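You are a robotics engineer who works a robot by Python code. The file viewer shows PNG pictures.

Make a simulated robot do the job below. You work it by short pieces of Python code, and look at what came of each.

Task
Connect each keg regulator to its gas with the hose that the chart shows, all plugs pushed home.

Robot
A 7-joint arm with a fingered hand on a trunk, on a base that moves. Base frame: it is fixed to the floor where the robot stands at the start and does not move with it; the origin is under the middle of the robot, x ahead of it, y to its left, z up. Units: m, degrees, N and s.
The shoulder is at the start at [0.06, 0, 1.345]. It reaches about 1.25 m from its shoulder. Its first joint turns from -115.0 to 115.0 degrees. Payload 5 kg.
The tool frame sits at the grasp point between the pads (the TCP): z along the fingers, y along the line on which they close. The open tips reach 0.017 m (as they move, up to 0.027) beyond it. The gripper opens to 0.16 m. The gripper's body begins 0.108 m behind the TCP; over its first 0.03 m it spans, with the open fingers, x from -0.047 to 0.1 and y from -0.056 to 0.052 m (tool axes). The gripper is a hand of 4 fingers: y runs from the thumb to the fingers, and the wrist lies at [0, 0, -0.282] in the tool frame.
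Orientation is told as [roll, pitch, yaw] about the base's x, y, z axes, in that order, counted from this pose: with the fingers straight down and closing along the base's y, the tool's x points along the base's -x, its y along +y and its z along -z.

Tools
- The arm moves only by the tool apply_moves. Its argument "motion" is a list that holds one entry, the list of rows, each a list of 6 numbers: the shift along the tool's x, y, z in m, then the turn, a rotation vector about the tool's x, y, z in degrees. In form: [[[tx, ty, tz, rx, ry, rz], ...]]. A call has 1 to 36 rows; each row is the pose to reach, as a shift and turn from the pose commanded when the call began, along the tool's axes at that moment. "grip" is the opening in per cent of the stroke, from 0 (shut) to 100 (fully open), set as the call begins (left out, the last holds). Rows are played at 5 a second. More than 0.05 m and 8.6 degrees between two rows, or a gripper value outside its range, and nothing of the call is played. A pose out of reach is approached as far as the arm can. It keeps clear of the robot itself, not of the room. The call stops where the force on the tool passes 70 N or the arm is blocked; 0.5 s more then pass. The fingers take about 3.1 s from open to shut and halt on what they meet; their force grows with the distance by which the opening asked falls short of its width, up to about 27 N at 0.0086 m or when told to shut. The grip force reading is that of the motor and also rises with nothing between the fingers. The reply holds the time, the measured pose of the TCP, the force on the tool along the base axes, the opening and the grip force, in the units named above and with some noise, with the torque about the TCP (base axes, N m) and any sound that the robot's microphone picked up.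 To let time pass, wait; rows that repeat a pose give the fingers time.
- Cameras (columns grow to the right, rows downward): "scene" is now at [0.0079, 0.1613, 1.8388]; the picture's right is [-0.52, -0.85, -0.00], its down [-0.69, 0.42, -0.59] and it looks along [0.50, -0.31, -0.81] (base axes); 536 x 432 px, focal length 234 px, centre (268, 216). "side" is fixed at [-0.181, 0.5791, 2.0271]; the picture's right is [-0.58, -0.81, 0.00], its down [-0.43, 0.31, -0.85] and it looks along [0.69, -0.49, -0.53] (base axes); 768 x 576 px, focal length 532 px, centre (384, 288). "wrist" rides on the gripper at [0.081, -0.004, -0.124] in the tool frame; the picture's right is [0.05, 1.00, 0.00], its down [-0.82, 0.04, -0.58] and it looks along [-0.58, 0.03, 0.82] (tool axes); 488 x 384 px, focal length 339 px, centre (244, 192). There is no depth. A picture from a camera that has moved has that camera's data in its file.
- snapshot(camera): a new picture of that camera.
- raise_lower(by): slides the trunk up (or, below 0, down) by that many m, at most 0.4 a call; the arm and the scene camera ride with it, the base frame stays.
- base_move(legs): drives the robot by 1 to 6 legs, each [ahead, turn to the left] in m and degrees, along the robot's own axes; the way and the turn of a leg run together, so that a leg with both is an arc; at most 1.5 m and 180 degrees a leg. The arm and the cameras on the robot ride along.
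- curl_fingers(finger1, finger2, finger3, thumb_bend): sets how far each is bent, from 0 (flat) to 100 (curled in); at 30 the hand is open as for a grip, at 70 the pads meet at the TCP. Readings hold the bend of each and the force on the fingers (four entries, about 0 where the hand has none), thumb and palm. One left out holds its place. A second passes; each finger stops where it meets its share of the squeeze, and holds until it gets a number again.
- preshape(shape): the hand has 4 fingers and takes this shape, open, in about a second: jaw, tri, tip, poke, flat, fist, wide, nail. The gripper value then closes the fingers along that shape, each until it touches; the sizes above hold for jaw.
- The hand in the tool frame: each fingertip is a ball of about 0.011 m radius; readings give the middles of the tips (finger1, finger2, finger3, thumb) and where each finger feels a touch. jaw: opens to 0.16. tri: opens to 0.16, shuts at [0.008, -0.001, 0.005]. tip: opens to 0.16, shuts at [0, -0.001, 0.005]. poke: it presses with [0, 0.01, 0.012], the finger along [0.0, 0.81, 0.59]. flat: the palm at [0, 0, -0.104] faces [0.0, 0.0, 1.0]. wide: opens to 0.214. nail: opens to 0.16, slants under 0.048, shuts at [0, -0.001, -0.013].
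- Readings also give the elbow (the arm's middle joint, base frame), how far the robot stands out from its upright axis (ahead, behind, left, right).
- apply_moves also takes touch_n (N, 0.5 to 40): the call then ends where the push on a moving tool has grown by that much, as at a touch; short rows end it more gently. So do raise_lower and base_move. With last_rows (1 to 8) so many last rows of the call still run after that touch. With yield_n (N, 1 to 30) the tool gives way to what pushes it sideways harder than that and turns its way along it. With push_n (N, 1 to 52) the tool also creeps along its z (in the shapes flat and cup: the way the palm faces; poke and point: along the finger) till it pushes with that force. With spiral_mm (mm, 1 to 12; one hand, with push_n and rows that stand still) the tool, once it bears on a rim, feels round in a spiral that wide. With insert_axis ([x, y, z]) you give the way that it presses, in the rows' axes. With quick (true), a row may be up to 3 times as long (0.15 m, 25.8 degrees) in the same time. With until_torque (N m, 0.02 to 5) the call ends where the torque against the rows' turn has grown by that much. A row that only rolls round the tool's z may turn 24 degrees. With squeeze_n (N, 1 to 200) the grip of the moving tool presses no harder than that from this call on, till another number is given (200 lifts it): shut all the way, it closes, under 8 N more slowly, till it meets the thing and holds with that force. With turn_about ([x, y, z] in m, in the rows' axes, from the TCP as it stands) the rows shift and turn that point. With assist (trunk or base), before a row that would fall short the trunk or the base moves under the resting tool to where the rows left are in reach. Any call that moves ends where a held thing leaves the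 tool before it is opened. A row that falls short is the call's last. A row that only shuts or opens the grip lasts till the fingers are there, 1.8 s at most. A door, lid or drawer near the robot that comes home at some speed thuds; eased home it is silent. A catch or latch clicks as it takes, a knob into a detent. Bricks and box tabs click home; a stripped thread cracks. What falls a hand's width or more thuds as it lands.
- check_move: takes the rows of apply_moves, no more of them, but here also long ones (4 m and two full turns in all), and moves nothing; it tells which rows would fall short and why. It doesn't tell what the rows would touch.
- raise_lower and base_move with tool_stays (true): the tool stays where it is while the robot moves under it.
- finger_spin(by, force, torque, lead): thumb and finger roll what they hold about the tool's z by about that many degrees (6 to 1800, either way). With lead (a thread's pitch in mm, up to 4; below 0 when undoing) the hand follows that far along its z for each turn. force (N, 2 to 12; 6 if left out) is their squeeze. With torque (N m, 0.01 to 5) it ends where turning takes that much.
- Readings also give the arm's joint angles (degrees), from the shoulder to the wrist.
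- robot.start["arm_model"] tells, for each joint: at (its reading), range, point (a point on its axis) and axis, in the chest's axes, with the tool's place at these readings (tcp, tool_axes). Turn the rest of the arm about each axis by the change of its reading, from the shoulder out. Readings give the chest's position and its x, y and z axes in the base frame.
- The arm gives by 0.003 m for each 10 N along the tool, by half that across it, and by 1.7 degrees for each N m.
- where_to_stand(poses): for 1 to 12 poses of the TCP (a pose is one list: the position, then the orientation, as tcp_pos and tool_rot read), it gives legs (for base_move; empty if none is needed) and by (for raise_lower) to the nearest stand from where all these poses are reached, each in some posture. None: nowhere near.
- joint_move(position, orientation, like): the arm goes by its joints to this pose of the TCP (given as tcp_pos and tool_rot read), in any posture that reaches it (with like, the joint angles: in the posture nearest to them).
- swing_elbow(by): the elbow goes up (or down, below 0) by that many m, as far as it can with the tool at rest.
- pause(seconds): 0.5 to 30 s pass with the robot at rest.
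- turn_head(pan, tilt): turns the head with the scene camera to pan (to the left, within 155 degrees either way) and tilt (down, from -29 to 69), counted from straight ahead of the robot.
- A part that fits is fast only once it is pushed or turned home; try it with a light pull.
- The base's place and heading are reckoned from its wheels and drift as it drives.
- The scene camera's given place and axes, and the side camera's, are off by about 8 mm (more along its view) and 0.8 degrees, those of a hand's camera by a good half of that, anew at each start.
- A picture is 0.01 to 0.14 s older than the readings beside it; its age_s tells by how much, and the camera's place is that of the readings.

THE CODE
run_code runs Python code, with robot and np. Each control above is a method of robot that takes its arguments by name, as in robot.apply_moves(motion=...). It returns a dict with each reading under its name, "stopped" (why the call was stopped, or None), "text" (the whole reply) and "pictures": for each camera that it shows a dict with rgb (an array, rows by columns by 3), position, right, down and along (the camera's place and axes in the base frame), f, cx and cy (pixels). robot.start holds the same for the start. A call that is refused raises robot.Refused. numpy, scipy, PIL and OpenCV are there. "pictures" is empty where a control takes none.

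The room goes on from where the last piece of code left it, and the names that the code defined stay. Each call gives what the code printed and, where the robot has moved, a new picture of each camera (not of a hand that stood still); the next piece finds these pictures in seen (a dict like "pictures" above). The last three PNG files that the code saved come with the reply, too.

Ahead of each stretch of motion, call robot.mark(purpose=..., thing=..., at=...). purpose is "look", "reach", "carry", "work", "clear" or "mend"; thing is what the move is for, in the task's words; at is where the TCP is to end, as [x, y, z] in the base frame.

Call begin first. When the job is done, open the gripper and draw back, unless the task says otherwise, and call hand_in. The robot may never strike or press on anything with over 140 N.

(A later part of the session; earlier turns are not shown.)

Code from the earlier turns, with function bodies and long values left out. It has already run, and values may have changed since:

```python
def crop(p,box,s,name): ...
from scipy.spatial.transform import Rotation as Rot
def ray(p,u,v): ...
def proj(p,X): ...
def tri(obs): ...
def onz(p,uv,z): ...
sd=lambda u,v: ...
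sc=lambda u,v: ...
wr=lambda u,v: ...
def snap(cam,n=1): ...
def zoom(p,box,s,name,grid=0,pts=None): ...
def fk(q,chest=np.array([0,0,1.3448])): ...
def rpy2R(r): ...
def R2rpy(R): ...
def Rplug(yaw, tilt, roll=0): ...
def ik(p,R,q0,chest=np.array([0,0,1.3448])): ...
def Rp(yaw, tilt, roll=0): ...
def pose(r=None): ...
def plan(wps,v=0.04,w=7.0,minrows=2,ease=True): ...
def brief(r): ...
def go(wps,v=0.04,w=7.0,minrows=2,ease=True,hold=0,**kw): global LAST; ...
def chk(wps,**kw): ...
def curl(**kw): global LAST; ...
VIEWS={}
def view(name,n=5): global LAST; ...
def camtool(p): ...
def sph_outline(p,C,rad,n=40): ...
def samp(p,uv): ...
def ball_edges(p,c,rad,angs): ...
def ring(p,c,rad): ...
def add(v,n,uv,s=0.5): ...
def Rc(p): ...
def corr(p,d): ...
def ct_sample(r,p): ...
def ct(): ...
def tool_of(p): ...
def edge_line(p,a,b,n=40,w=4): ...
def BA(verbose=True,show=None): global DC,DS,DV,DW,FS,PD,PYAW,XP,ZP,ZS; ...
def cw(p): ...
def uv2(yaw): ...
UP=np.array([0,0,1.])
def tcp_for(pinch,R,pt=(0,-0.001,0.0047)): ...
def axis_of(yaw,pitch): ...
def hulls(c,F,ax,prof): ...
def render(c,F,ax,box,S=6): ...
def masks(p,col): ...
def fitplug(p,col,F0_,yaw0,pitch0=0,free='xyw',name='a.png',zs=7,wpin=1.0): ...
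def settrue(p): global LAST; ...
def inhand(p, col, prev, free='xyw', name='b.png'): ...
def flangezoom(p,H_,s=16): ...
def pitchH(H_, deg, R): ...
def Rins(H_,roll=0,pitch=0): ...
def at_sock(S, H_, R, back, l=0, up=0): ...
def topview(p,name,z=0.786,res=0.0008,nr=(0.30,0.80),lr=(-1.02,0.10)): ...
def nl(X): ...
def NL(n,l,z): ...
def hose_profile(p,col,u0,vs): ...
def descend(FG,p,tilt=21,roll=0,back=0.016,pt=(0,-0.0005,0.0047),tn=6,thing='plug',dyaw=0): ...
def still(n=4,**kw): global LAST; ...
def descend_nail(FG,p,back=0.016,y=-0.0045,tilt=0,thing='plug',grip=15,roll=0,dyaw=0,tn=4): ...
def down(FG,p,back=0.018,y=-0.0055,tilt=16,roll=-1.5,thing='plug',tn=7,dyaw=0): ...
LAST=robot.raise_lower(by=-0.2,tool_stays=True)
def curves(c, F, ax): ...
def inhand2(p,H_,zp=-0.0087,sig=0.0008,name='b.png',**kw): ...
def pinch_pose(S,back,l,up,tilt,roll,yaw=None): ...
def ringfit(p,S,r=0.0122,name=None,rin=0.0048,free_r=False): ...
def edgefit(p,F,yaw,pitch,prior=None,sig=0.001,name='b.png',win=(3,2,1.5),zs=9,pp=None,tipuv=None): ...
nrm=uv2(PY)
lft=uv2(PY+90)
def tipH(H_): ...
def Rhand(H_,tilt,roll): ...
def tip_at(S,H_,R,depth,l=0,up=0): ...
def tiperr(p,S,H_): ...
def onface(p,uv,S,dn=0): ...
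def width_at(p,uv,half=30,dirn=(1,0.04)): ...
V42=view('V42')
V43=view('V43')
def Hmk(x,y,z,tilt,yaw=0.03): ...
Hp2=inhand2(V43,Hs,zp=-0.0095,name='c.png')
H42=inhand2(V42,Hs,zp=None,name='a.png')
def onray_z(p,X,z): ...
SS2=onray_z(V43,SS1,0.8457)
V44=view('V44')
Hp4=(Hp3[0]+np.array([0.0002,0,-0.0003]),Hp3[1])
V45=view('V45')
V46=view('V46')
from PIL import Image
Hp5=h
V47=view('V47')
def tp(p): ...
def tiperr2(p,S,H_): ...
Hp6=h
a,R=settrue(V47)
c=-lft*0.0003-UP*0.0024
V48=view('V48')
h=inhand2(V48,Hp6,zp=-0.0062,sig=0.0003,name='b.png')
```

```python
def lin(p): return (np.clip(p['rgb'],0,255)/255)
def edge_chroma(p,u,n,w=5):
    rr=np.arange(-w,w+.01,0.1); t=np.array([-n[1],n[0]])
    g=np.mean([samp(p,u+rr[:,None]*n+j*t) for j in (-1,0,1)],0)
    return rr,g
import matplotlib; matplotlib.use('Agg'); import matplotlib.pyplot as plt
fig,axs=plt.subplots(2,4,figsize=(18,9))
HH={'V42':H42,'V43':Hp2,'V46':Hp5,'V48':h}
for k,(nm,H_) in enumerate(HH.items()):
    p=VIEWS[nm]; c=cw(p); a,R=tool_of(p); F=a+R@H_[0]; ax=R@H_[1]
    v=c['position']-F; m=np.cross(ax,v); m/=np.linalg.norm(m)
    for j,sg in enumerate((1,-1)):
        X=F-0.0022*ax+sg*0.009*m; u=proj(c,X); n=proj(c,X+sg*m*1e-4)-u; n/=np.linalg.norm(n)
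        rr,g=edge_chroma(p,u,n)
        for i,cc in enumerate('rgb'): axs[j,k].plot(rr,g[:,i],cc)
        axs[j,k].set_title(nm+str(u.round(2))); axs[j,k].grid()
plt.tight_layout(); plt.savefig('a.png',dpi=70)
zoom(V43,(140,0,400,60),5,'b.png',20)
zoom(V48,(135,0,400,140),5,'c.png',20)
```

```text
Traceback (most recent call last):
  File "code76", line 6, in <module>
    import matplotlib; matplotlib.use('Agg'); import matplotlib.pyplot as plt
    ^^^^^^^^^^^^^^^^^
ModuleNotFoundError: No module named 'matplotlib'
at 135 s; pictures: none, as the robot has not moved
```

```python
HH={'V41':Hmk(0.0148,-0.0034,-0.0046,17),'V42':H42,'V43':Hp2,'V44':Hp4,'V46':Hp5,'V48':h}
def width_at(p,H_,s,rad):
    c=cw(p); a,R=tool_of(p); F=a+R@H_[0]; ax=R@H_[1]
    v=c['position']-F; m=np.cross(ax,v); m/=np.linalg.norm(m); out=[]; us=[]
    for sg in (1,-1):
        X=F+s*ax+sg*rad*m; u=proj(c,X); n=proj(c,X+sg*m*1e-4)-u; n/=np.linalg.norm(n)
        rr,g=edge_chroma(p,u,n,4); e=[]
        for ch in (g[:,1],g[:,2]-g[:,1]):
            d=np.abs(ch[6:]-ch[:-6]); r2=rr[3:-3]; i=np.argmax(d); wgt=np.maximum(d-d[i]*0.4,0)*(np.abs(r2-r2[i])<1.6)
            e.append((wgt*r2).sum()/wgt.sum())
        out.append(e); us.append(u)
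    return np.linalg.norm(us[0]-us[1]),np.linalg.norm(us[0]-us[1])+np.sum(out,0),np.array(out)[:,0]
for nm,H_ in HH.items():
    print(nm,H_[0],[ (np.round(x,2)) for x in width_at(VIEWS[nm],H_,-0.0022,0.009)],'| rear',[ (np.round(x,2)) for x in width_at(VIEWS[nm],H_,-0.029,0.009)][:2])
zoom(V43,(140,0,400,60),5,'b.png',20)
zoom(V48,(135,0,400,140),5,'c.png',20)
bx=(222,140,288,245)
ims=[zoom(v,bx,7,None,10) for v in (V42,V43,V48)]
W=Image.new('RGB',(sum(i.width for i in ims),ims[0].height)); x=0
for i in ims: W.paste(i,(x,0)); x+=i.width
W.save('a.png')
```

```text
V41 [ 0.0148 -0.0034 -0.0046] [np.float64(44.15), array([44.  , 43.95]), array([ 0.4 , -0.54])] | rear [np.float64(41.51), array([41.8, 40.9])]
V42 [ 0.0142 -0.0006 -0.004 ] [np.float64(43.88), array([43.97, 43.63]), array([-0.04,  0.12])] | rear [np.float64(41.14), array([37.79, 38.3 ])]
V43 [ 0.0135 -0.001  -0.0019] [np.float64(43.21), array([43.86, 42.51]), array([0.42, 0.23])] | rear [np.float64(40.49), array([37.21, 37.31])]
V44 [ 0.0139 -0.001  -0.0026] [np.float64(43.45), array([43.77, 43.92]), array([-0.19,  0.51])] | rear [np.float64(40.71), array([38.92, 37.28])]
V46 [ 0.014  -0.0014 -0.003 ] [np.float64(43.54), array([43.53, 44.  ]), array([ 0.06, -0.07])] | rear [np.float64(40.47), array([37.51, 36.34])]
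V48 [ 0.0142 -0.0013 -0.0033] [np.float64(43.63), array([43.28, 43.97]), array([-0.16, -0.19])] | rear [np.float64(40.39), array([37.17, 36.47])]
at 135 s; pictures: b.png, c.png, a.png
```

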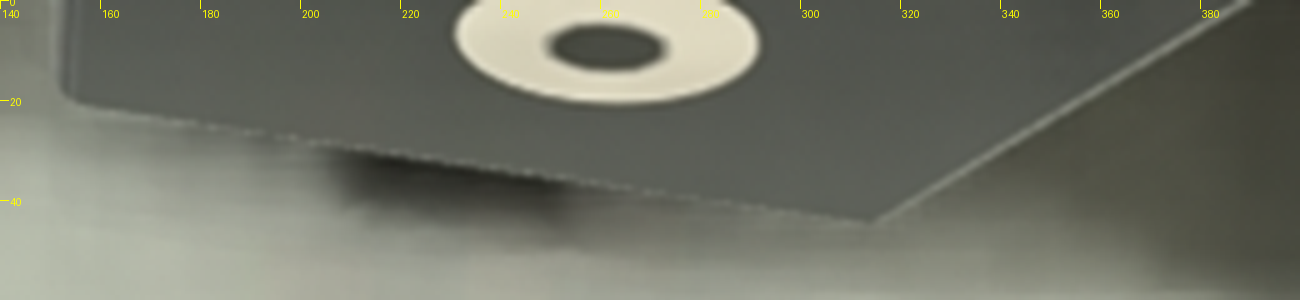

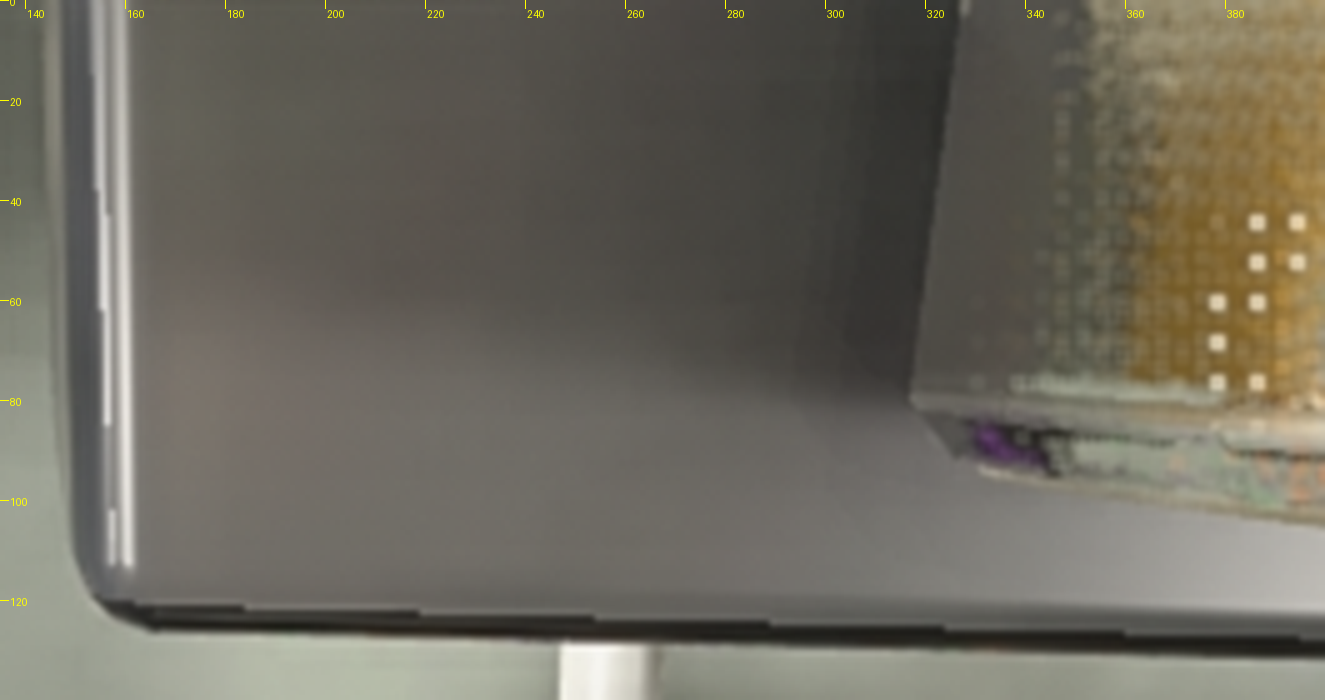

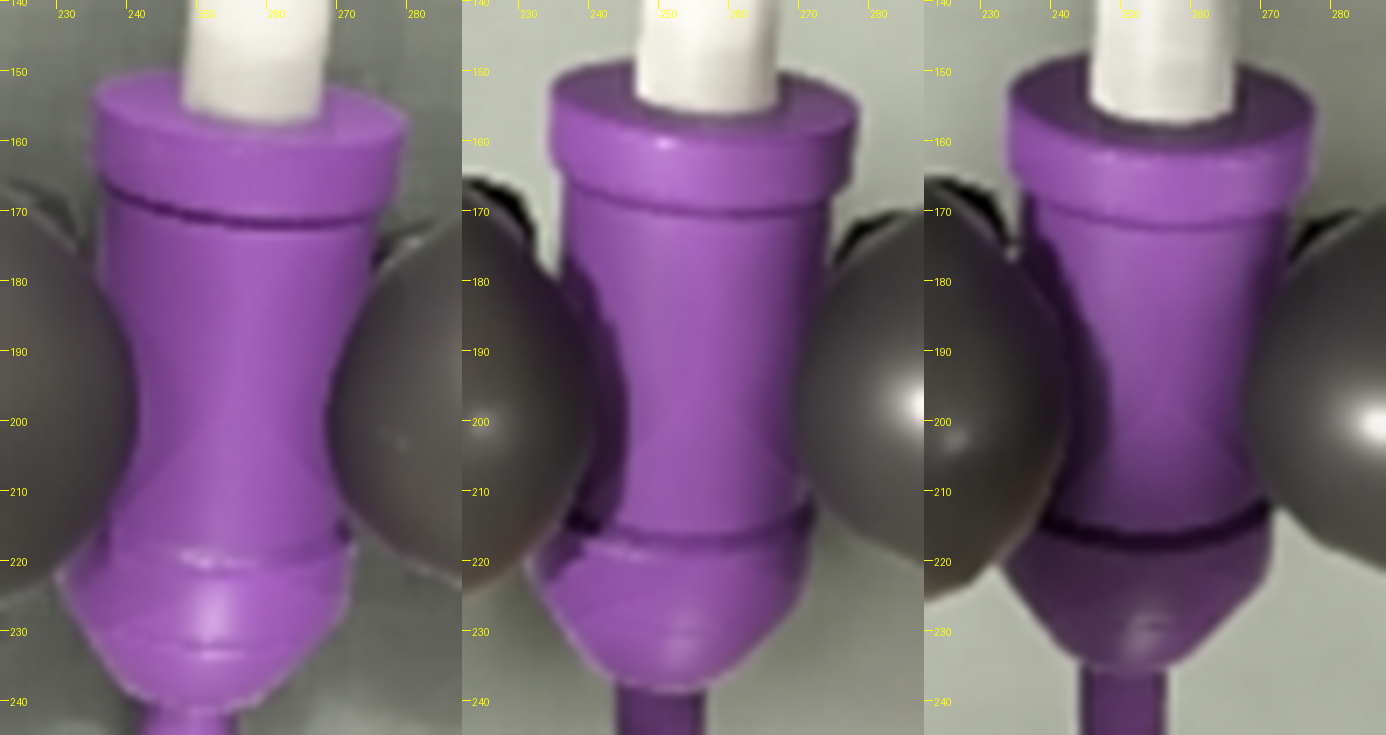

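```python
def on_n(p,uv,n0):
    c=cw(p); d=ray(c,uv); o=c['position']
    if isinstance(d,tuple): d=d[1]
    return nl(o+d*(n0-o@nrm)/(d@nrm))
def on_z(p,uv,z0):
    c=cw(p); d=ray(c,uv); o=c['position']
    if isinstance(d,tuple): d=d[1]
    return nl(o+d*(z0-o[2])/d[2])
n0=SS2@nrm
for dn in (0,0.001,0.002):
  print('dn',dn,[ (on_n(V43,uv,n0+dn)-nl(SS2)).round(4) for uv in [(261.4,9.3),(151.5,5),(151.8,15),(180,25.3),(300,42.5),(316,45),(350,24.5),(385,3.5)]])
for v in (V44,V45,V46,V47,V48): print(nl(v['position'])-nl(SS2), R2rpy(tool_of(v)[1]))
for z in (0.9097,0.9067,0.82):
  print(z,[ (on_z(V48,uv,z)-nl(SS2)).round(4) for uv in [(147.8,10),(149.3,100),(143.8,10),(146.8,80),(180,126.3),(256,128.2),(390,131.5)]])
a,R=tool_of(V48); print('tip',nl(a+R@tipH(h))-nl(SS2))
```

```text
Traceback (most recent call last):
  File "code78", line 11, in <module>
    print('dn',dn,[ (on_n(V43,uv,n0+dn)-nl(SS2)).round(4) for uv in [(261.4,9.3),(151.5,5),(151.8,15),(180,25.3),(300,42.5),(316,45),(350,24.5),(385,3.5)]])
                     ~~~~^^^^^^^^^^^^^^
  File "code78", line 2, in on_n
    c=cw(p); d=ray(c,uv); o=c['position']
               ~~~^^^^^^
TypeError: ray() missing 1 required positional argument: 'v'
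at 135 s; pictures: none, as the robot has not moved
```

```python
def on_n(p,uv,n0):
    c=cw(p); d=ray(c,*uv); o=c['position']
    if isinstance(d,tuple): d=d[1]
    return nl(o+d*(n0-o@nrm)/(d@nrm))
def on_z(p,uv,z0):
    c=cw(p); d=ray(c,*uv); o=c['position']
    if isinstance(d,tuple): d=d[1]
    return nl(o+d*(z0-o[2])/d[2])
n0=SS2@nrm
for dn in (0,0.001,0.002):
  print('dn',dn,[ (on_n(V43,uv,n0+dn)-nl(SS2)).round(4) for uv in [(261.4,9.3),(151.5,5),(151.8,15),(180,25.3),(300,42.5),(316,45),(350,24.5),(385,3.5)]])
for v in (V44,V45,V46,V47,V48): print(nl(v['position'])-nl(SS2), R2rpy(tool_of(v)[1]))
for z in (0.9097,0.9067,0.82):
  print(z,[ (on_z(V48,uv,z)-nl(SS2)).round(4) for uv in [(147.8,10),(149.3,100),(143.8,10),(146.8,80),(180,126.3),(256,128.2),(390,131.5)]])
a,R=tool_of(V48); print('tip',nl(a+R@tipH(h))-nl(SS2))
```

```text
dn 0 [array([ 0.    , -0.0001, -0.0003]), array([ 0.    ,  0.0421, -0.0137]), array([ 0.    ,  0.0418, -0.0246]), array([ 0.    ,  0.0291, -0.0322]), array([ 0.    , -0.0317, -0.0315]), array([ 0.    , -0.0409, -0.0317]), array([ 0.    , -0.0406, -0.0003]), array([ 0.    , -0.0405,  0.0225])]
dn 0.001 [array([ 0.001 , -0.0009, -0.0027]), array([ 0.001 ,  0.0421, -0.0164]), array([ 0.001 ,  0.0418, -0.0275]), array([ 0.001 ,  0.0288, -0.0352]), array([ 0.001 , -0.033 , -0.0345]), array([ 0.001 , -0.0424, -0.0347]), array([ 0.001 , -0.0421, -0.0027]), array([ 0.001 , -0.042 ,  0.0205])]
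dn 0.002 [array([ 0.002 , -0.0017, -0.0052]), array([ 0.002 ,  0.0421, -0.0191]), array([ 0.002 ,  0.0418, -0.0303]), array([ 0.002 ,  0.0286, -0.0382]), array([ 0.002 , -0.0343, -0.0375]), array([ 0.002 , -0.0439, -0.0377]), array([ 0.002 , -0.0436, -0.0052]), array([ 0.002 , -0.0435,  0.0184])]
[0.0049 0.0364 0.1301] [  15.5602   15.7831 -152.0301]
[0.0078 0.0391 0.1288] [  15.578    15.7336 -151.9382]
[0.0109 0.039  0.1305] [  15.6722   15.7868 -151.8829]
[0.01   0.037  0.1301] [  15.5844   15.7904 -151.994 ]
[0.0104 0.037  0.1283] [  15.6276   15.7549 -151.9381]
0.9097 [array([0.0206, 0.0413, 0.064 ]), array([0.0063, 0.0414, 0.064 ]), array([0.0205, 0.0419, 0.064 ]), array([0.0097, 0.0417, 0.064 ]), array([0.0018, 0.036 , 0.064 ]), array([0.0018, 0.0211, 0.064 ]), array([ 0.0018, -0.0105,  0.064 ])]
0.9067 [array([0.021 , 0.0412, 0.061 ]), array([0.006 , 0.0413, 0.061 ]), array([0.0209, 0.0419, 0.061 ]), array([0.0095, 0.0417, 0.061 ]), array([0.0013, 0.0357, 0.061 ]), array([0.0013, 0.0201, 0.061 ]), array([ 0.0013, -0.0129,  0.061 ])]
0.82 [array([ 0.0321,  0.0399, -0.0257]), array([-0.0021,  0.0402, -0.0257]), array([ 0.0319,  0.0414, -0.0257]), array([ 0.0059,  0.041 , -0.0257]), array([-0.0129,  0.0273, -0.0257]), array([-0.0129, -0.0083, -0.0257]), array([-0.013 , -0.0837, -0.0257])]
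tip [ 0.0007 -0.0003  0.0006]
at 135 s; pictures: none, as the robot has not moved
```

```python
Hp7=h
a,R=settrue(V48)
c=-lft*0.0006-UP*0.0019
go([(a-nrm*0.0016,R),(a+c-nrm*0.0012,R),(a+c+nrm*0.003,R),(a+c+nrm*0.008+UP*0.0012,R)],v=0.0018,touch_n=4,ease=False)
V49=view('V49'); h=inhand2(V49,Hp7,zp=-0.0062,sig=0.0003,name='b.png'); d=tiperr2(V49,SS2,h)
zoom(V49,(130,80,350,280),4,'a.png',20)
```

```text
stopped stopped in row 8: the force on the tool changed by as much as was asked; the commanded pose now lies on the row's line, as far along as the tool got | time 137.6 | tcp_pos [0.8428, -0.2041, 0.8348] | tool_rot [15.5, 15.7, -152.1] | wrist_force [0.0, -2.8, 0.6] | wrist_torque [0.0, 0.01, -0.07] | gripper_width 0.0072 | finger_force 26.8 | bend [27.0, 73.0, 27.0, 58.0] | finger forces [0.0, 22.8, 0.0, 0.0, 20.3, 0.0] | fingertips [[0.03, 0.0955, 0.0041], [-0.0002, 0.0139, -0.0105], [-0.0301, 0.0935, 0.0044], [0.0002, -0.0182, -0.014]] | joint angles [1.4, 49.7, -17.9, 96.4, 40.1, 16.9, 17.0] | 
  >> touch: [-, [0.0018, 0.0068, -0.0057], -, [0.0007, -0.0091, -0.0065]]
  >> stopped in row 8: the force on the tool changed by as much as was asked; the commanded pose now lies on the row's line, as far along as the tool got
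edgefit [ 0.8533 -0.1959  0.8411] [24.4  1.4] sd [0.11 0.16 0.34 0.5  0.7 ] rms 1.3 n 20
  in hand [ 0.014  -0.0009 -0.0025] [ 0.9671 -0.0088  0.2544] tilt 14.7 at pinch [ 0.     -0.0007 -0.0062] tip [ 0.0336 -0.0011  0.0027]
tip n,l,z mm [ 7.2 -0.8 -4.4] axis yaw,pitch 1.7 1.4
at 138 s; pictures: scene, wrist, side, b.png, a.png
```

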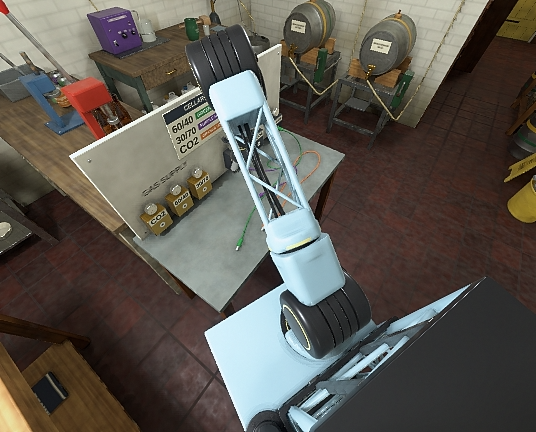

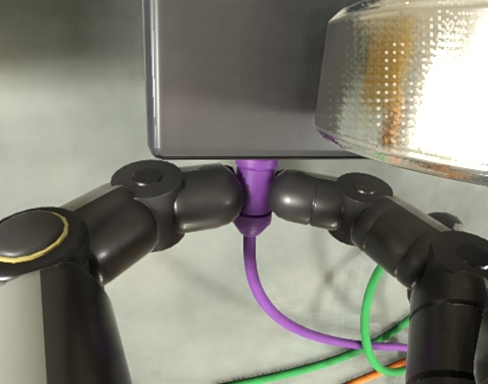

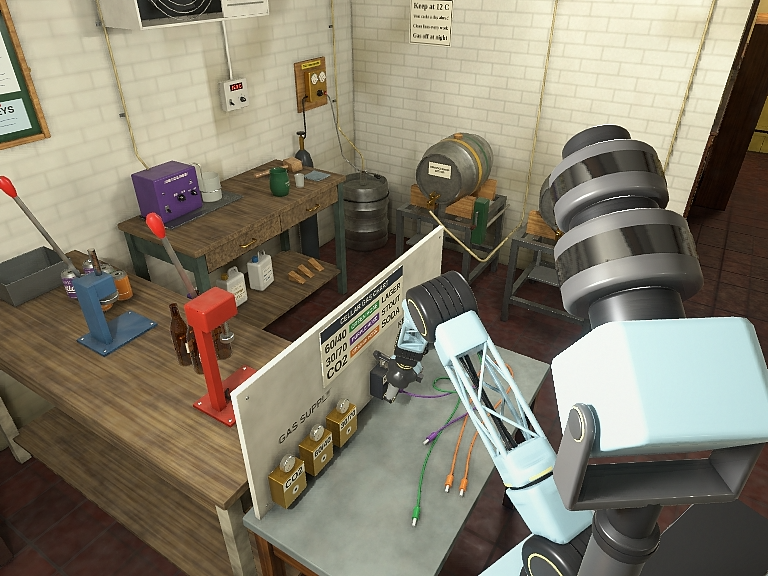

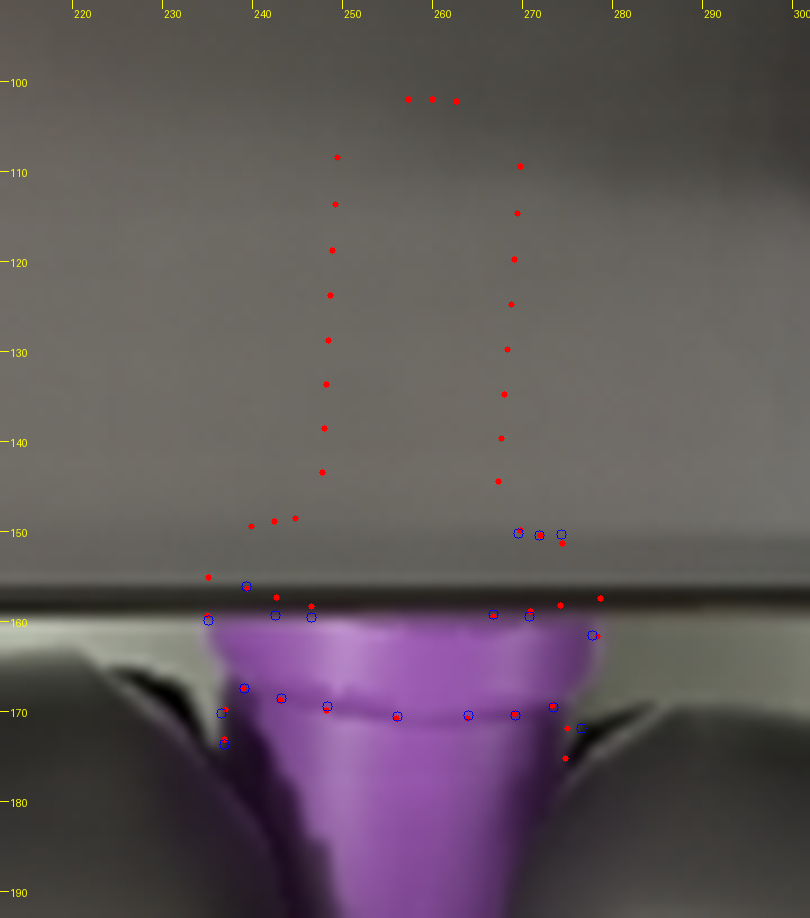

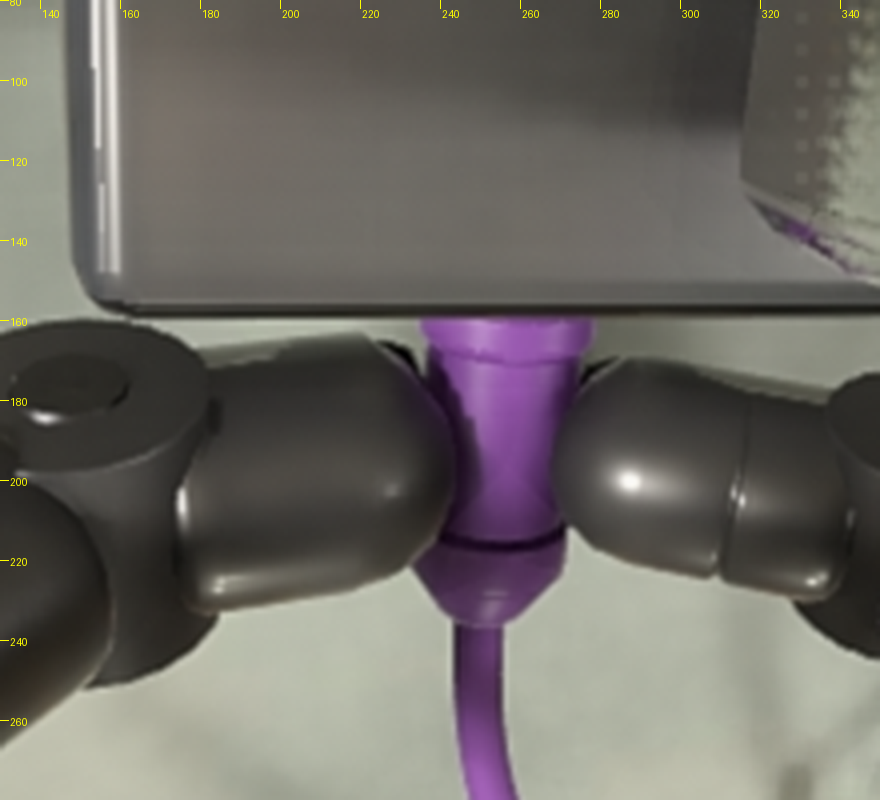

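```python
def fnl(r=None):
    f=np.array((r or LAST)['wrist_force']); print('F n,l,z',nl(f).round(1)); return nl(f)
def lean(a,R,deg,pt=(0,-0.001,-0.007)):
    R2=R@Rot.from_rotvec([0,np.radians(deg),0]).as_matrix()
    return a+R@np.array(pt)-R2@np.array(pt),R2
a,R=settrue(V49)
a2,R2=lean(a,R,5); print('z axis n',R[:,2]@nrm,R2[:,2]@nrm)
if R2[:,2]@nrm<R[:,2]@nrm: a2,R2=lean(a,R,-5)
print(R2[:,2]@nrm)
c=-lft*0.0006+UP*0.0006
go([(a2+c+nrm*0.007,R2)],v=0.002,w=1.5,touch_n=12,ease=False); fnl()
V50=view('V50')
zoom(V50,(130,80,350,280),4,'a.png',20)
```

```text
z axis n 0.2843403955032438 0.36680751392894884
0.36680751392894884
stopped None | time 138.8 | tcp_pos [0.844, -0.205, 0.834] | tool_rot [15.8, 20.2, -150.7] | wrist_force [-10.0, -6.5, -2.5] | wrist_torque [-0.01, 0.04, 0.0] | gripper_width 0.0071 | finger_force 27.2 | bend [27.0, 73.0, 27.0, 58.0] | finger forces [0.1, 25.1, 0.0, 0.0, 23.1, 0.0] | fingertips [[0.03, 0.0955, 0.0041], [-0.0002, 0.0139, -0.0105], [-0.0301, 0.0935, 0.0044], [0.0002, -0.0182, -0.014]] | joint angles [9.6, 48.2, -7.8, 98.5, 42.3, 10.7, 9.9] | 
  >> touch: [-, [0.0017, 0.0065, -0.0055], -, [0.0015, -0.0102, -0.0072]]
F n,l,z [-11.7  -2.1  -2.5]
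at 139 s; pictures: scene, wrist, side, a.png
```

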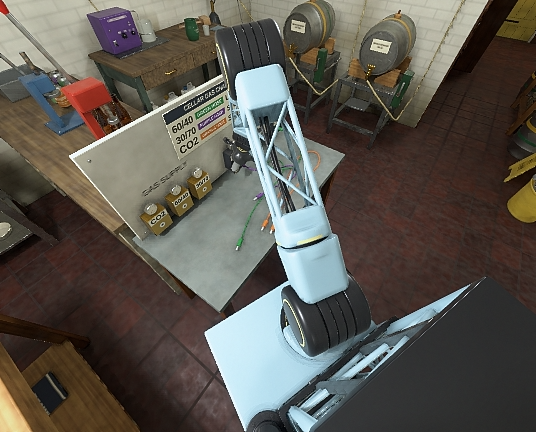

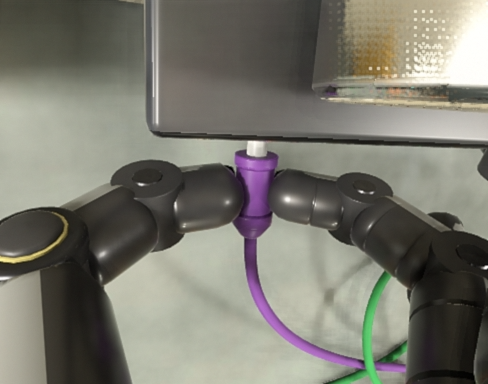

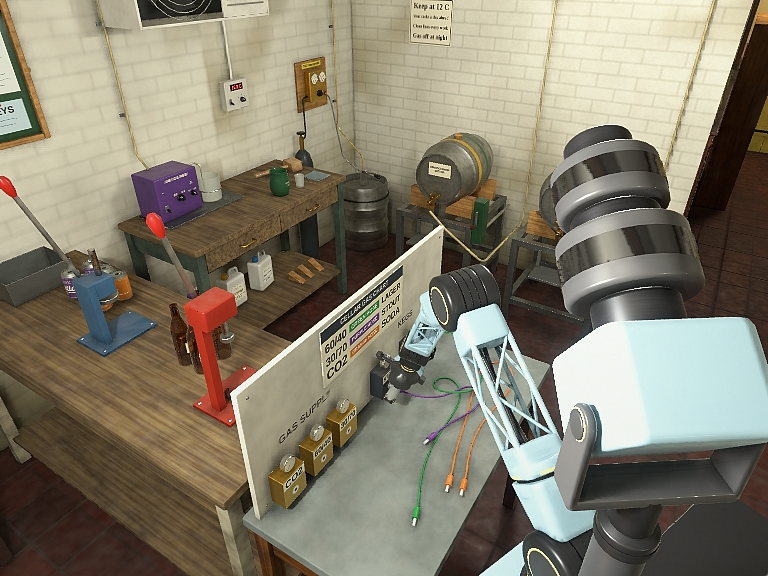

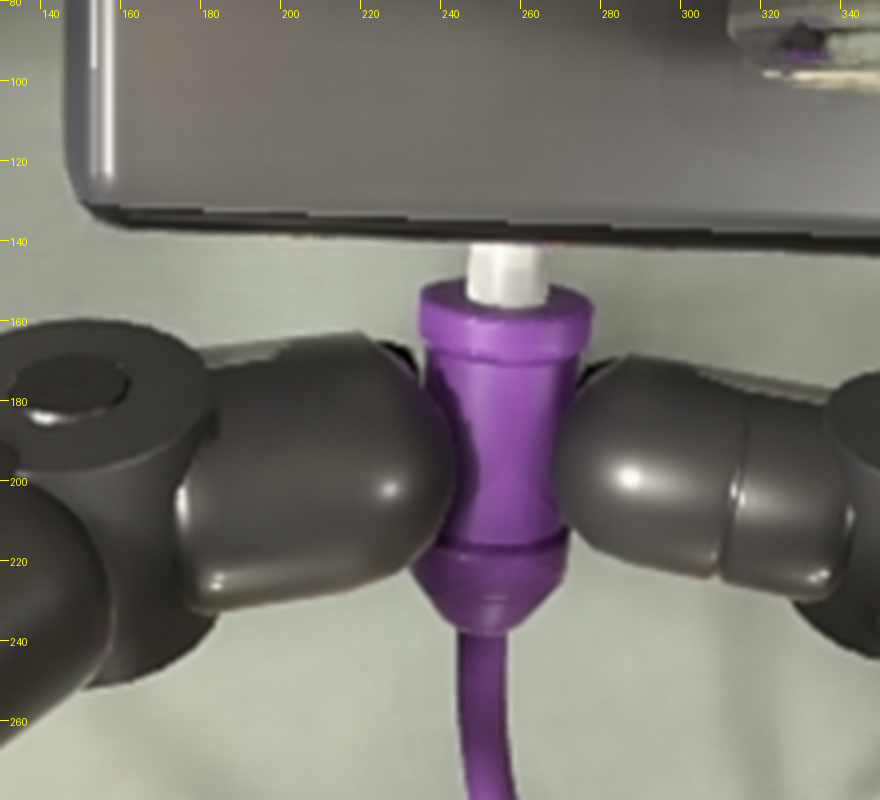

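```python
def row_edge(p,x,y0,w=6):
    ys=np.arange(y0-w,y0+w,0.1); g=np.mean([samp(p,np.c_[np.full(len(ys),x+j),ys])@np.array([.3,.59,.11]) for j in (-2,-1,0,1,2)],0)
    d=g[10:]-g[:-10]; i=np.argmax(d); return ys[5+i]
E={}
for nm,y0 in (('V44',92),('V45',111),('V46',123),('V47',125),('V48',127),('V49',159),('V50',138)):
    p=VIEWS[nm]; y=row_edge(p,205,y0); E[nm]=y
    off=nl(tp(p)[0])-nl(tool_of(p)[0]); off2=nl(p['tcp'])-nl(tool_of(p)[0])
    print(nm,round(y,1),nl(p['tcp']),nl(tool_of(p)[0]),[round(1000*(on_z(p,(205,y),z)[0]+off[0]-SS2@nrm),1) for z in (0.90,0.905,0.91)], R2rpy(tool_of(p)[1]).round(1))
h50=inhand2(V50,Hmk(0.014,-0.0008,-0.0028,16.5,0),zp=None,name='b.png'); tiperr2(V50,SS2,h50)
S=snap('side',4); zoom(S,(360,350,440,420),12,'a.png',10)
S2=snap('scene',4); zoom(S2,(215,135,275,190),14,'c.png',10)
```

```text
V44 92.0 [ 0.6861 -0.513   0.8396] [ 0.6869 -0.5142  0.8397] [np.float64(1.4), np.float64(1.8), np.float64(2.1)] [  15.6   15.8 -152. ]
V45 111.0 [ 0.6895 -0.5128  0.8394] [ 0.6897 -0.5117  0.8385] [np.float64(0.8), np.float64(1.4), np.float64(2.0)] [  15.6   15.7 -151.9]
V46 124.0 [ 0.6917 -0.5118  0.8399] [ 0.693  -0.5119  0.8402] [np.float64(0.2), np.float64(0.9), np.float64(1.7)] [  15.7   15.8 -151.9]
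V47 125.0 [ 0.6919 -0.5127  0.8398] [ 0.692  -0.5136  0.8398] [np.float64(-0.1), np.float64(0.7), np.float64(1.4)] [  15.6   15.8 -152. ]
V48 127.0 [ 0.6913 -0.5126  0.8377] [ 0.6924 -0.5138  0.838 ] [np.float64(-0.6), np.float64(0.2), np.float64(1.1)] [  15.6   15.8 -151.9]
V49 160.0 [ 0.6986 -0.5137  0.8348] [ 0.6987 -0.5129  0.8352] [np.float64(-0.1), np.float64(1.2), np.float64(2.6)] [  15.5   15.7 -152.1]
V50 139.0 [ 0.6994 -0.515   0.834 ] [ 0.7013 -0.5152  0.8342] [np.float64(-0.3), np.float64(0.3), np.float64(0.9)] [  15.9   20.2 -150.8]
edgefit [ 0.8555 -0.1976  0.8402] [24.1  4.7] sd [0.06 0.4  1.11 0.39 0.49] rms 1.25 n 29
  in hand [ 0.0131 -0.0008 -0.0018] [0.9599 0.0129 0.2802] tilt 16.3 at pinch [ 0.     -0.001  -0.0056] tip [ 0.0326 -0.0006  0.0039]
tip n,l,z mm [ 7.3 -2.6 -4. ] axis yaw,pitch 1.4 4.7
at 139 s; pictures: b.png, a.png, c.png
```

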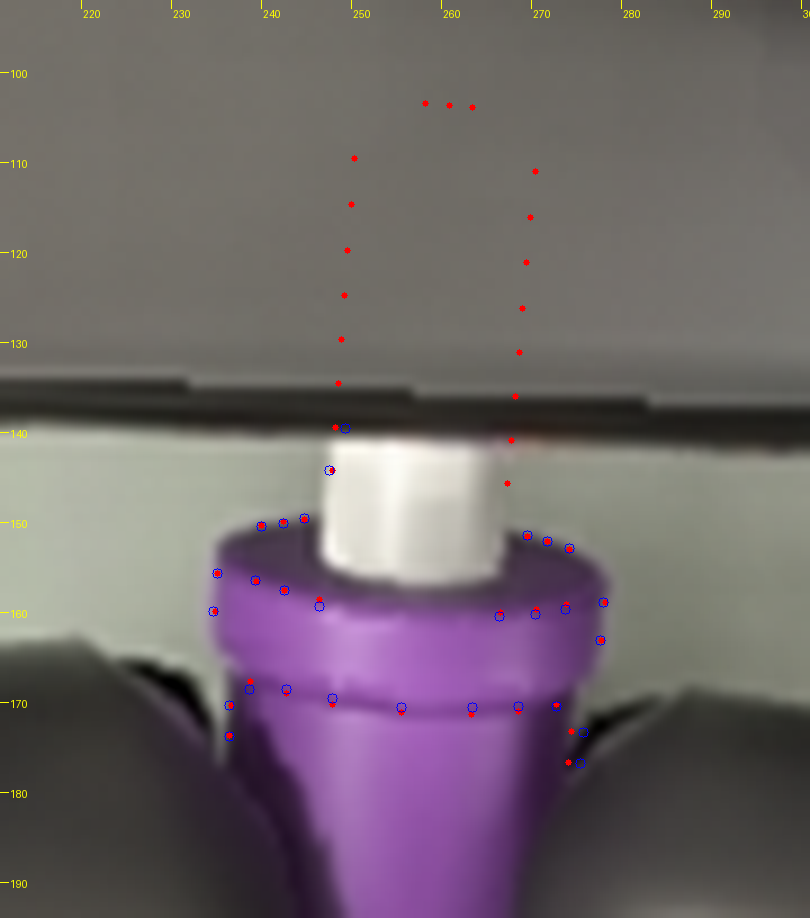

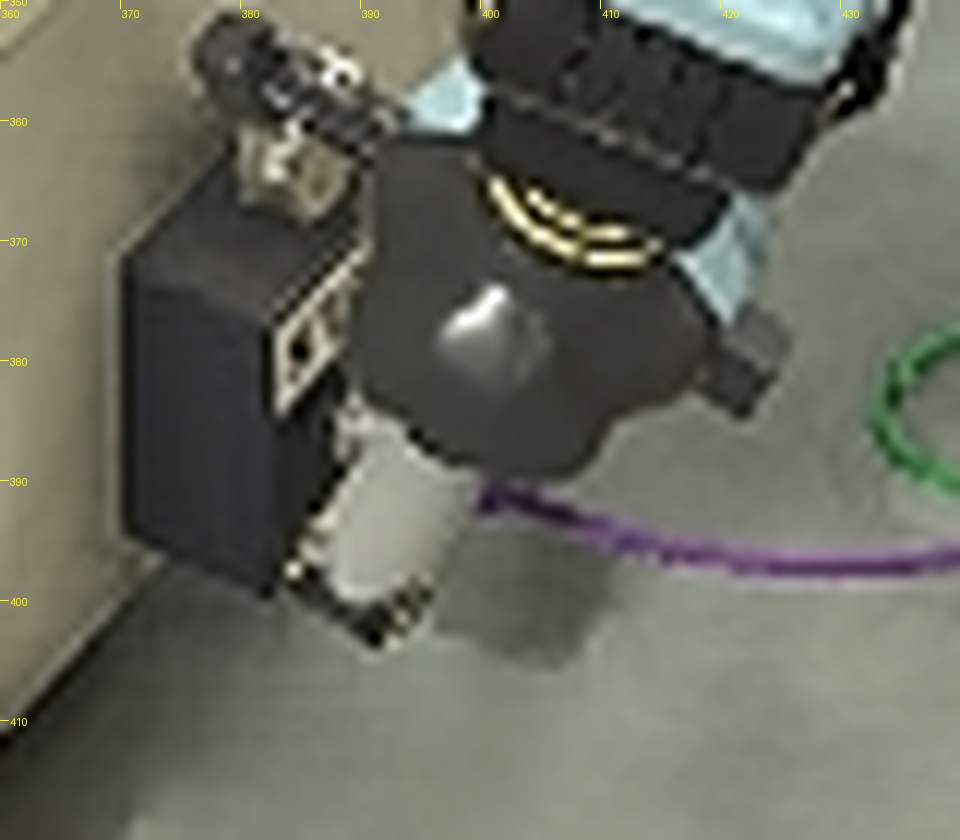

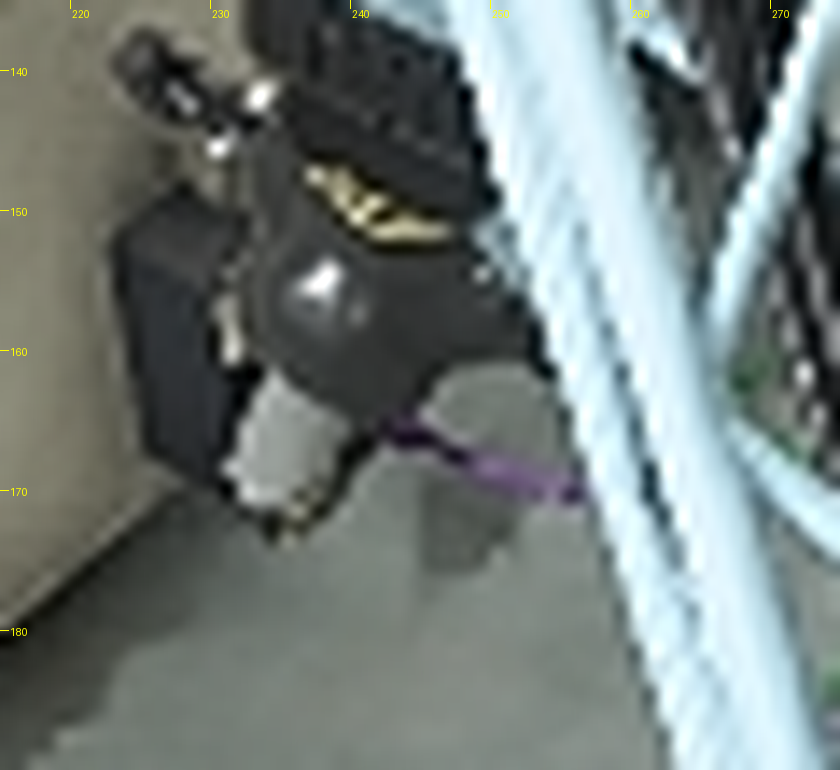

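```python
a,R=settrue(V50)
c=-lft*0.0002+UP*0.002
go([(a+c,R),(a+c+nrm*0.004,R)],v=0.0015,touch_n=8,ease=False); fnl()
V51=view('V51')
h51=inhand2(V51,h50,zp=-0.0056,sig=0.0003,name='b.png'); tiperr2(V51,SS2,h51)
zoom(V51,(130,80,350,280),4,'a.png',20)
```

```text
stopped None | time 140.1 | tcp_pos [0.8497, -0.2008, 0.8365] | tool_rot [15.7, 20.1, -150.7] | wrist_force [-7.1, -4.3, -4.4] | wrist_torque [-0.06, 0.07, -0.06] | gripper_width 0.0066 | finger_force 27.2 | bend [27.0, 73.0, 27.0, 58.0] | finger forces [0.0, 24.8, 0.0, 0.1, 23.2, 0.0] | fingertips [[0.03, 0.0955, 0.0041], [-0.0002, 0.0139, -0.0105], [-0.0301, 0.0935, 0.0044], [0.0002, -0.0182, -0.014]] | joint angles [8.8, 48.3, -8.6, 97.8, 42.2, 11.5, 10.6] | 
  >> touch: [-, [0.0018, 0.0067, -0.0061], -, [0.0018, -0.0093, -0.0069]]
F n,l,z [-8.2 -1.2 -4.4]
edgefit [ 0.8592 -0.1957  0.8396] [19.6 -1.1] sd [0.11 0.16 0.34 0.8  1.04] rms 1.28 n 20
  in hand [ 0.0119 -0.0006 -0.0005] [0.9188 0.0618 0.3898] tilt 23.0 at pinch [ 0.     -0.0014 -0.0055] tip [0.0305 0.0007 0.0075]
tip n,l,z mm [12.9 -3.5 -5.6] axis yaw,pitch -3.1 -1.1
at 140 s; pictures: scene, wrist, side, b.png, a.png
```

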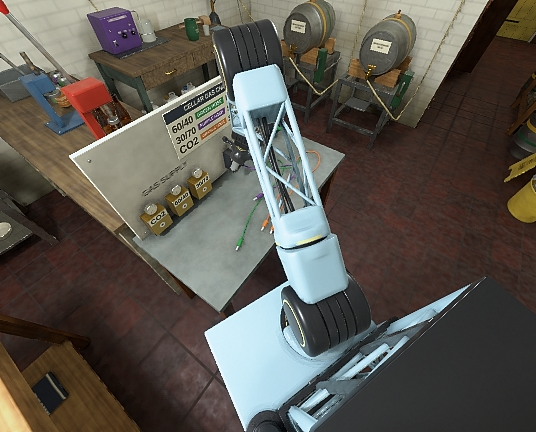

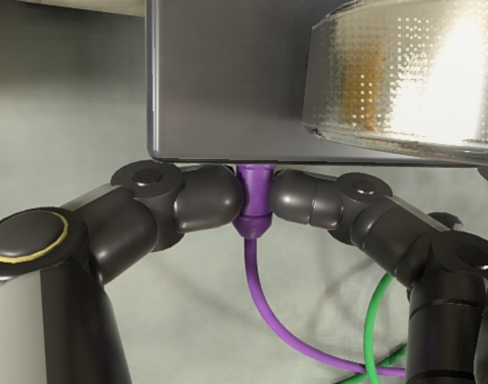

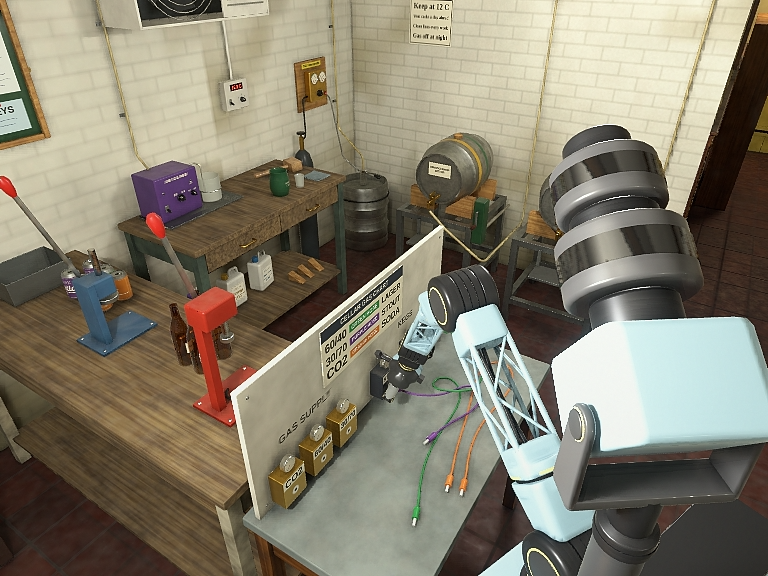

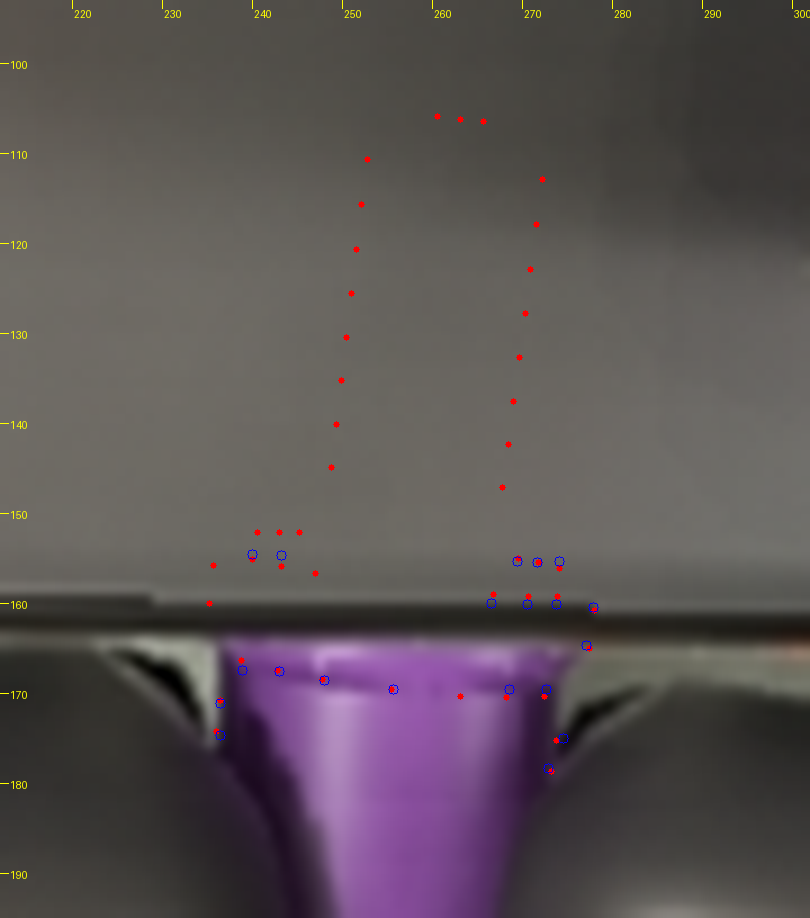

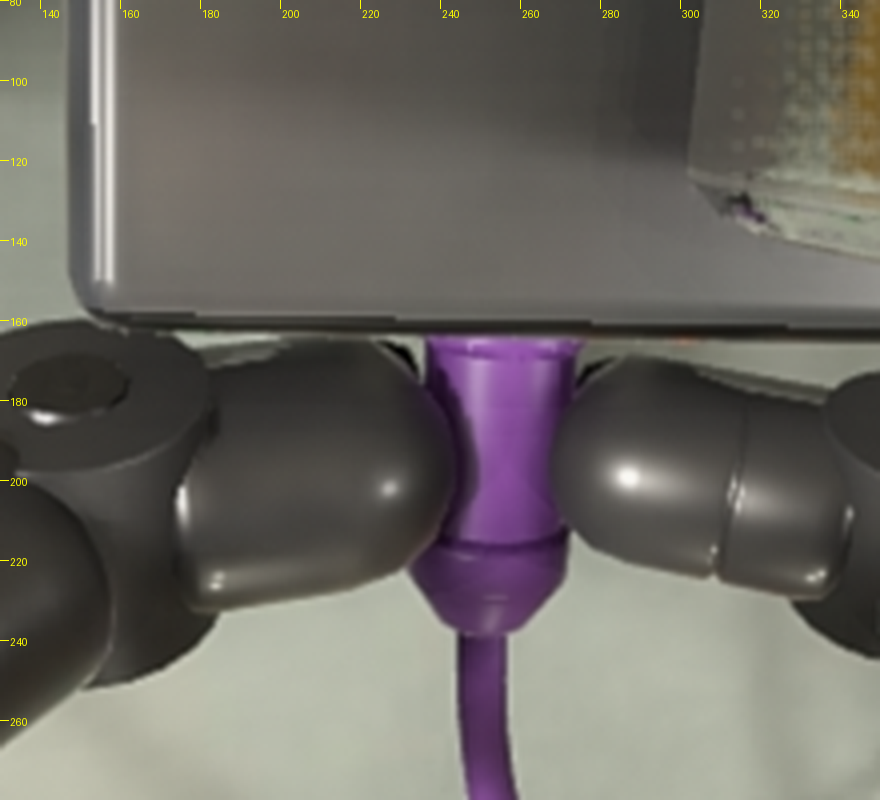

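```python
a,R=settrue(V51)
c=-lft*0.0002-UP*0.0006
go([(a+c+nrm*0.003,R),(a+c+nrm*0.016,R)],v=0.002,touch_n=22,ease=False); fnl()
V52=view('V52'); print(nl(V52['tcp']))
zoom(V52,(130,80,350,280),4,'a.png',20)
```

```text
stopped None | time 142.2 | tcp_pos [0.8563, -0.1981, 0.8362] | tool_rot [15.6, 20.4, -150.7] | wrist_force [-24.4, -8.3, -0.2] | wrist_torque [0.05, -0.03, 0.12] | gripper_width 0.0078 | finger_force 27.8 | bend [27.0, 73.0, 27.0, 58.0] | finger forces [0.0, 26.7, 0.1, 0.0, 29.7, 0.0] | fingertips [[0.03, 0.0955, 0.0041], [-0.0005, 0.0142, -0.0122], [-0.0301, 0.0935, 0.0044], [0.0003, -0.0183, -0.014]] | joint angles [7.7, 49.1, -9.6, 96.4, 42.1, 12.4, 11.6] | 
  >> touch: [-, [0.0034, 0.0067, -0.0065], -, [0.0032, -0.0091, -0.0058]]
  >> heard: snap
F n,l,z [-25.7   1.8  -0.2]
[ 0.7134 -0.5134  0.8362]
at 142 s; pictures: scene, wrist, side, a.png
```

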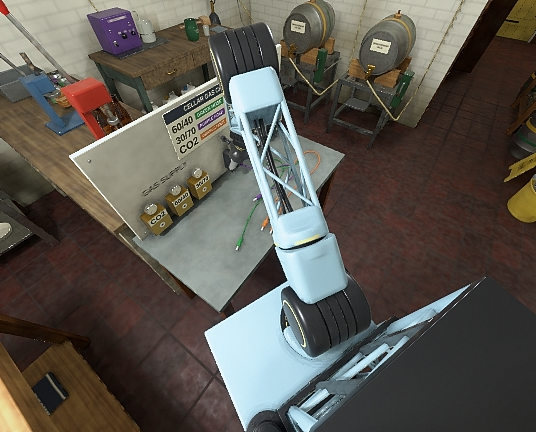

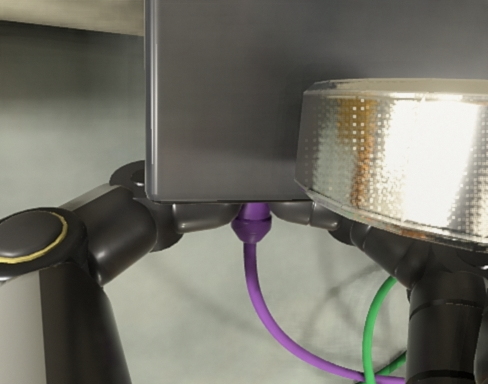

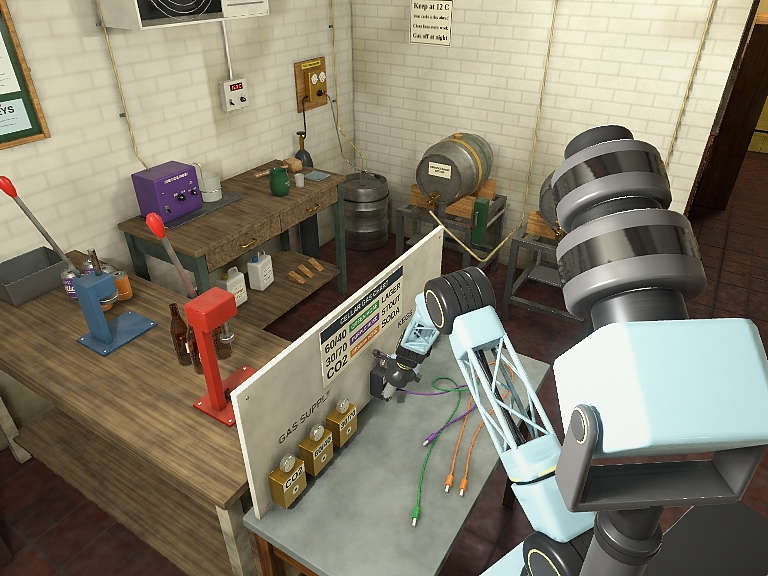

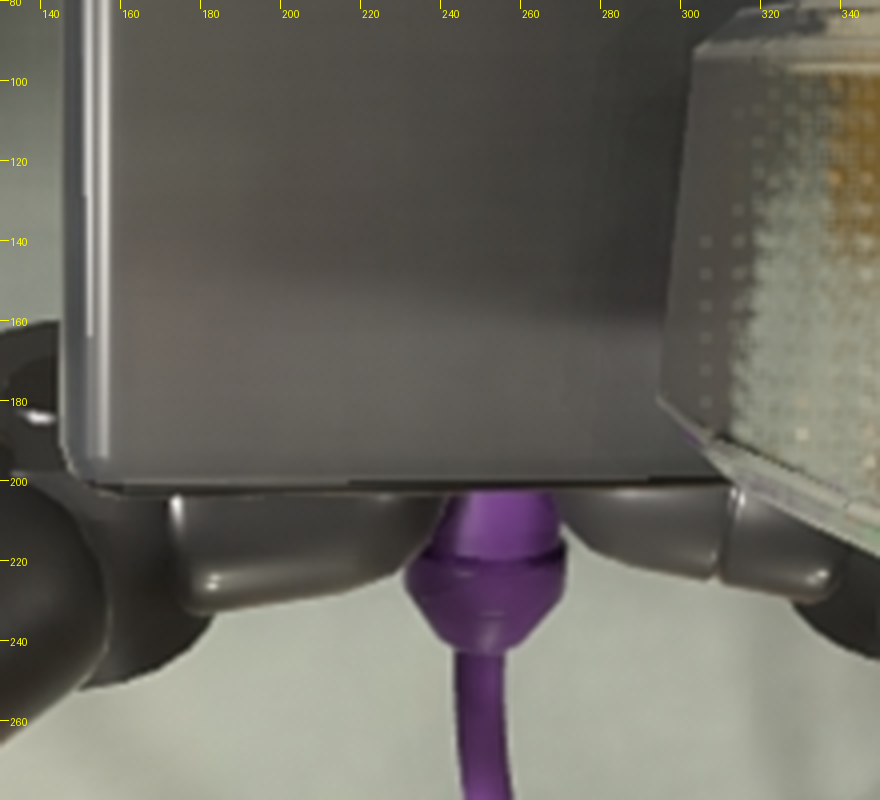

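```python
a,R=settrue(V52)
robot.mark(purpose='work',thing='purple hose plug in STOUT: light pull',at=[float(x) for x in a-nrm*0.002])
go([(a-nrm*0.015,R)],v=0.004,ease=False,hold=2); fnl()
V53=view('V53'); print(nl(V53['tcp']))
zoom(V53,(130,80,350,280),4,'a.png',20)
S=snap('side',3); T=topview(corr(S,DS),'b.png')
```

```text
stopped None | time 143.5 | tcp_pos [0.8567, -0.1991, 0.836] | tool_rot [16.0, 20.4, -150.6] | wrist_force [6.1, 2.6, -0.8] | wrist_torque [-0.04, 0.05, -0.07] | gripper_width 0.0068 | finger_force 27.1 | bend [28.0, 73.0, 27.0, 58.0] | finger forces [0.0, 23.9, 0.1, 0.1, 21.6, 0.0] | fingertips [[0.0295, 0.0937, 0.0043], [-0.0003, 0.0138, -0.0109], [-0.0301, 0.0935, 0.0044], [0.0003, -0.0183, -0.014]] | joint angles [8.4, 48.6, -8.8, 97.1, 42.1, 11.8, 11.1] | 
  >> mean force: [6.39, 1.22, -0.98]
  >> touch: [-, [0.0031, 0.0075, -0.0057], -, [0.0017, -0.0104, -0.0071]]
F n,l,z [ 6.6  0.  -0.8]
[ 0.7134 -0.5145  0.836 ]
at 144 s; pictures: scene, wrist, side, a.png, b.png
```

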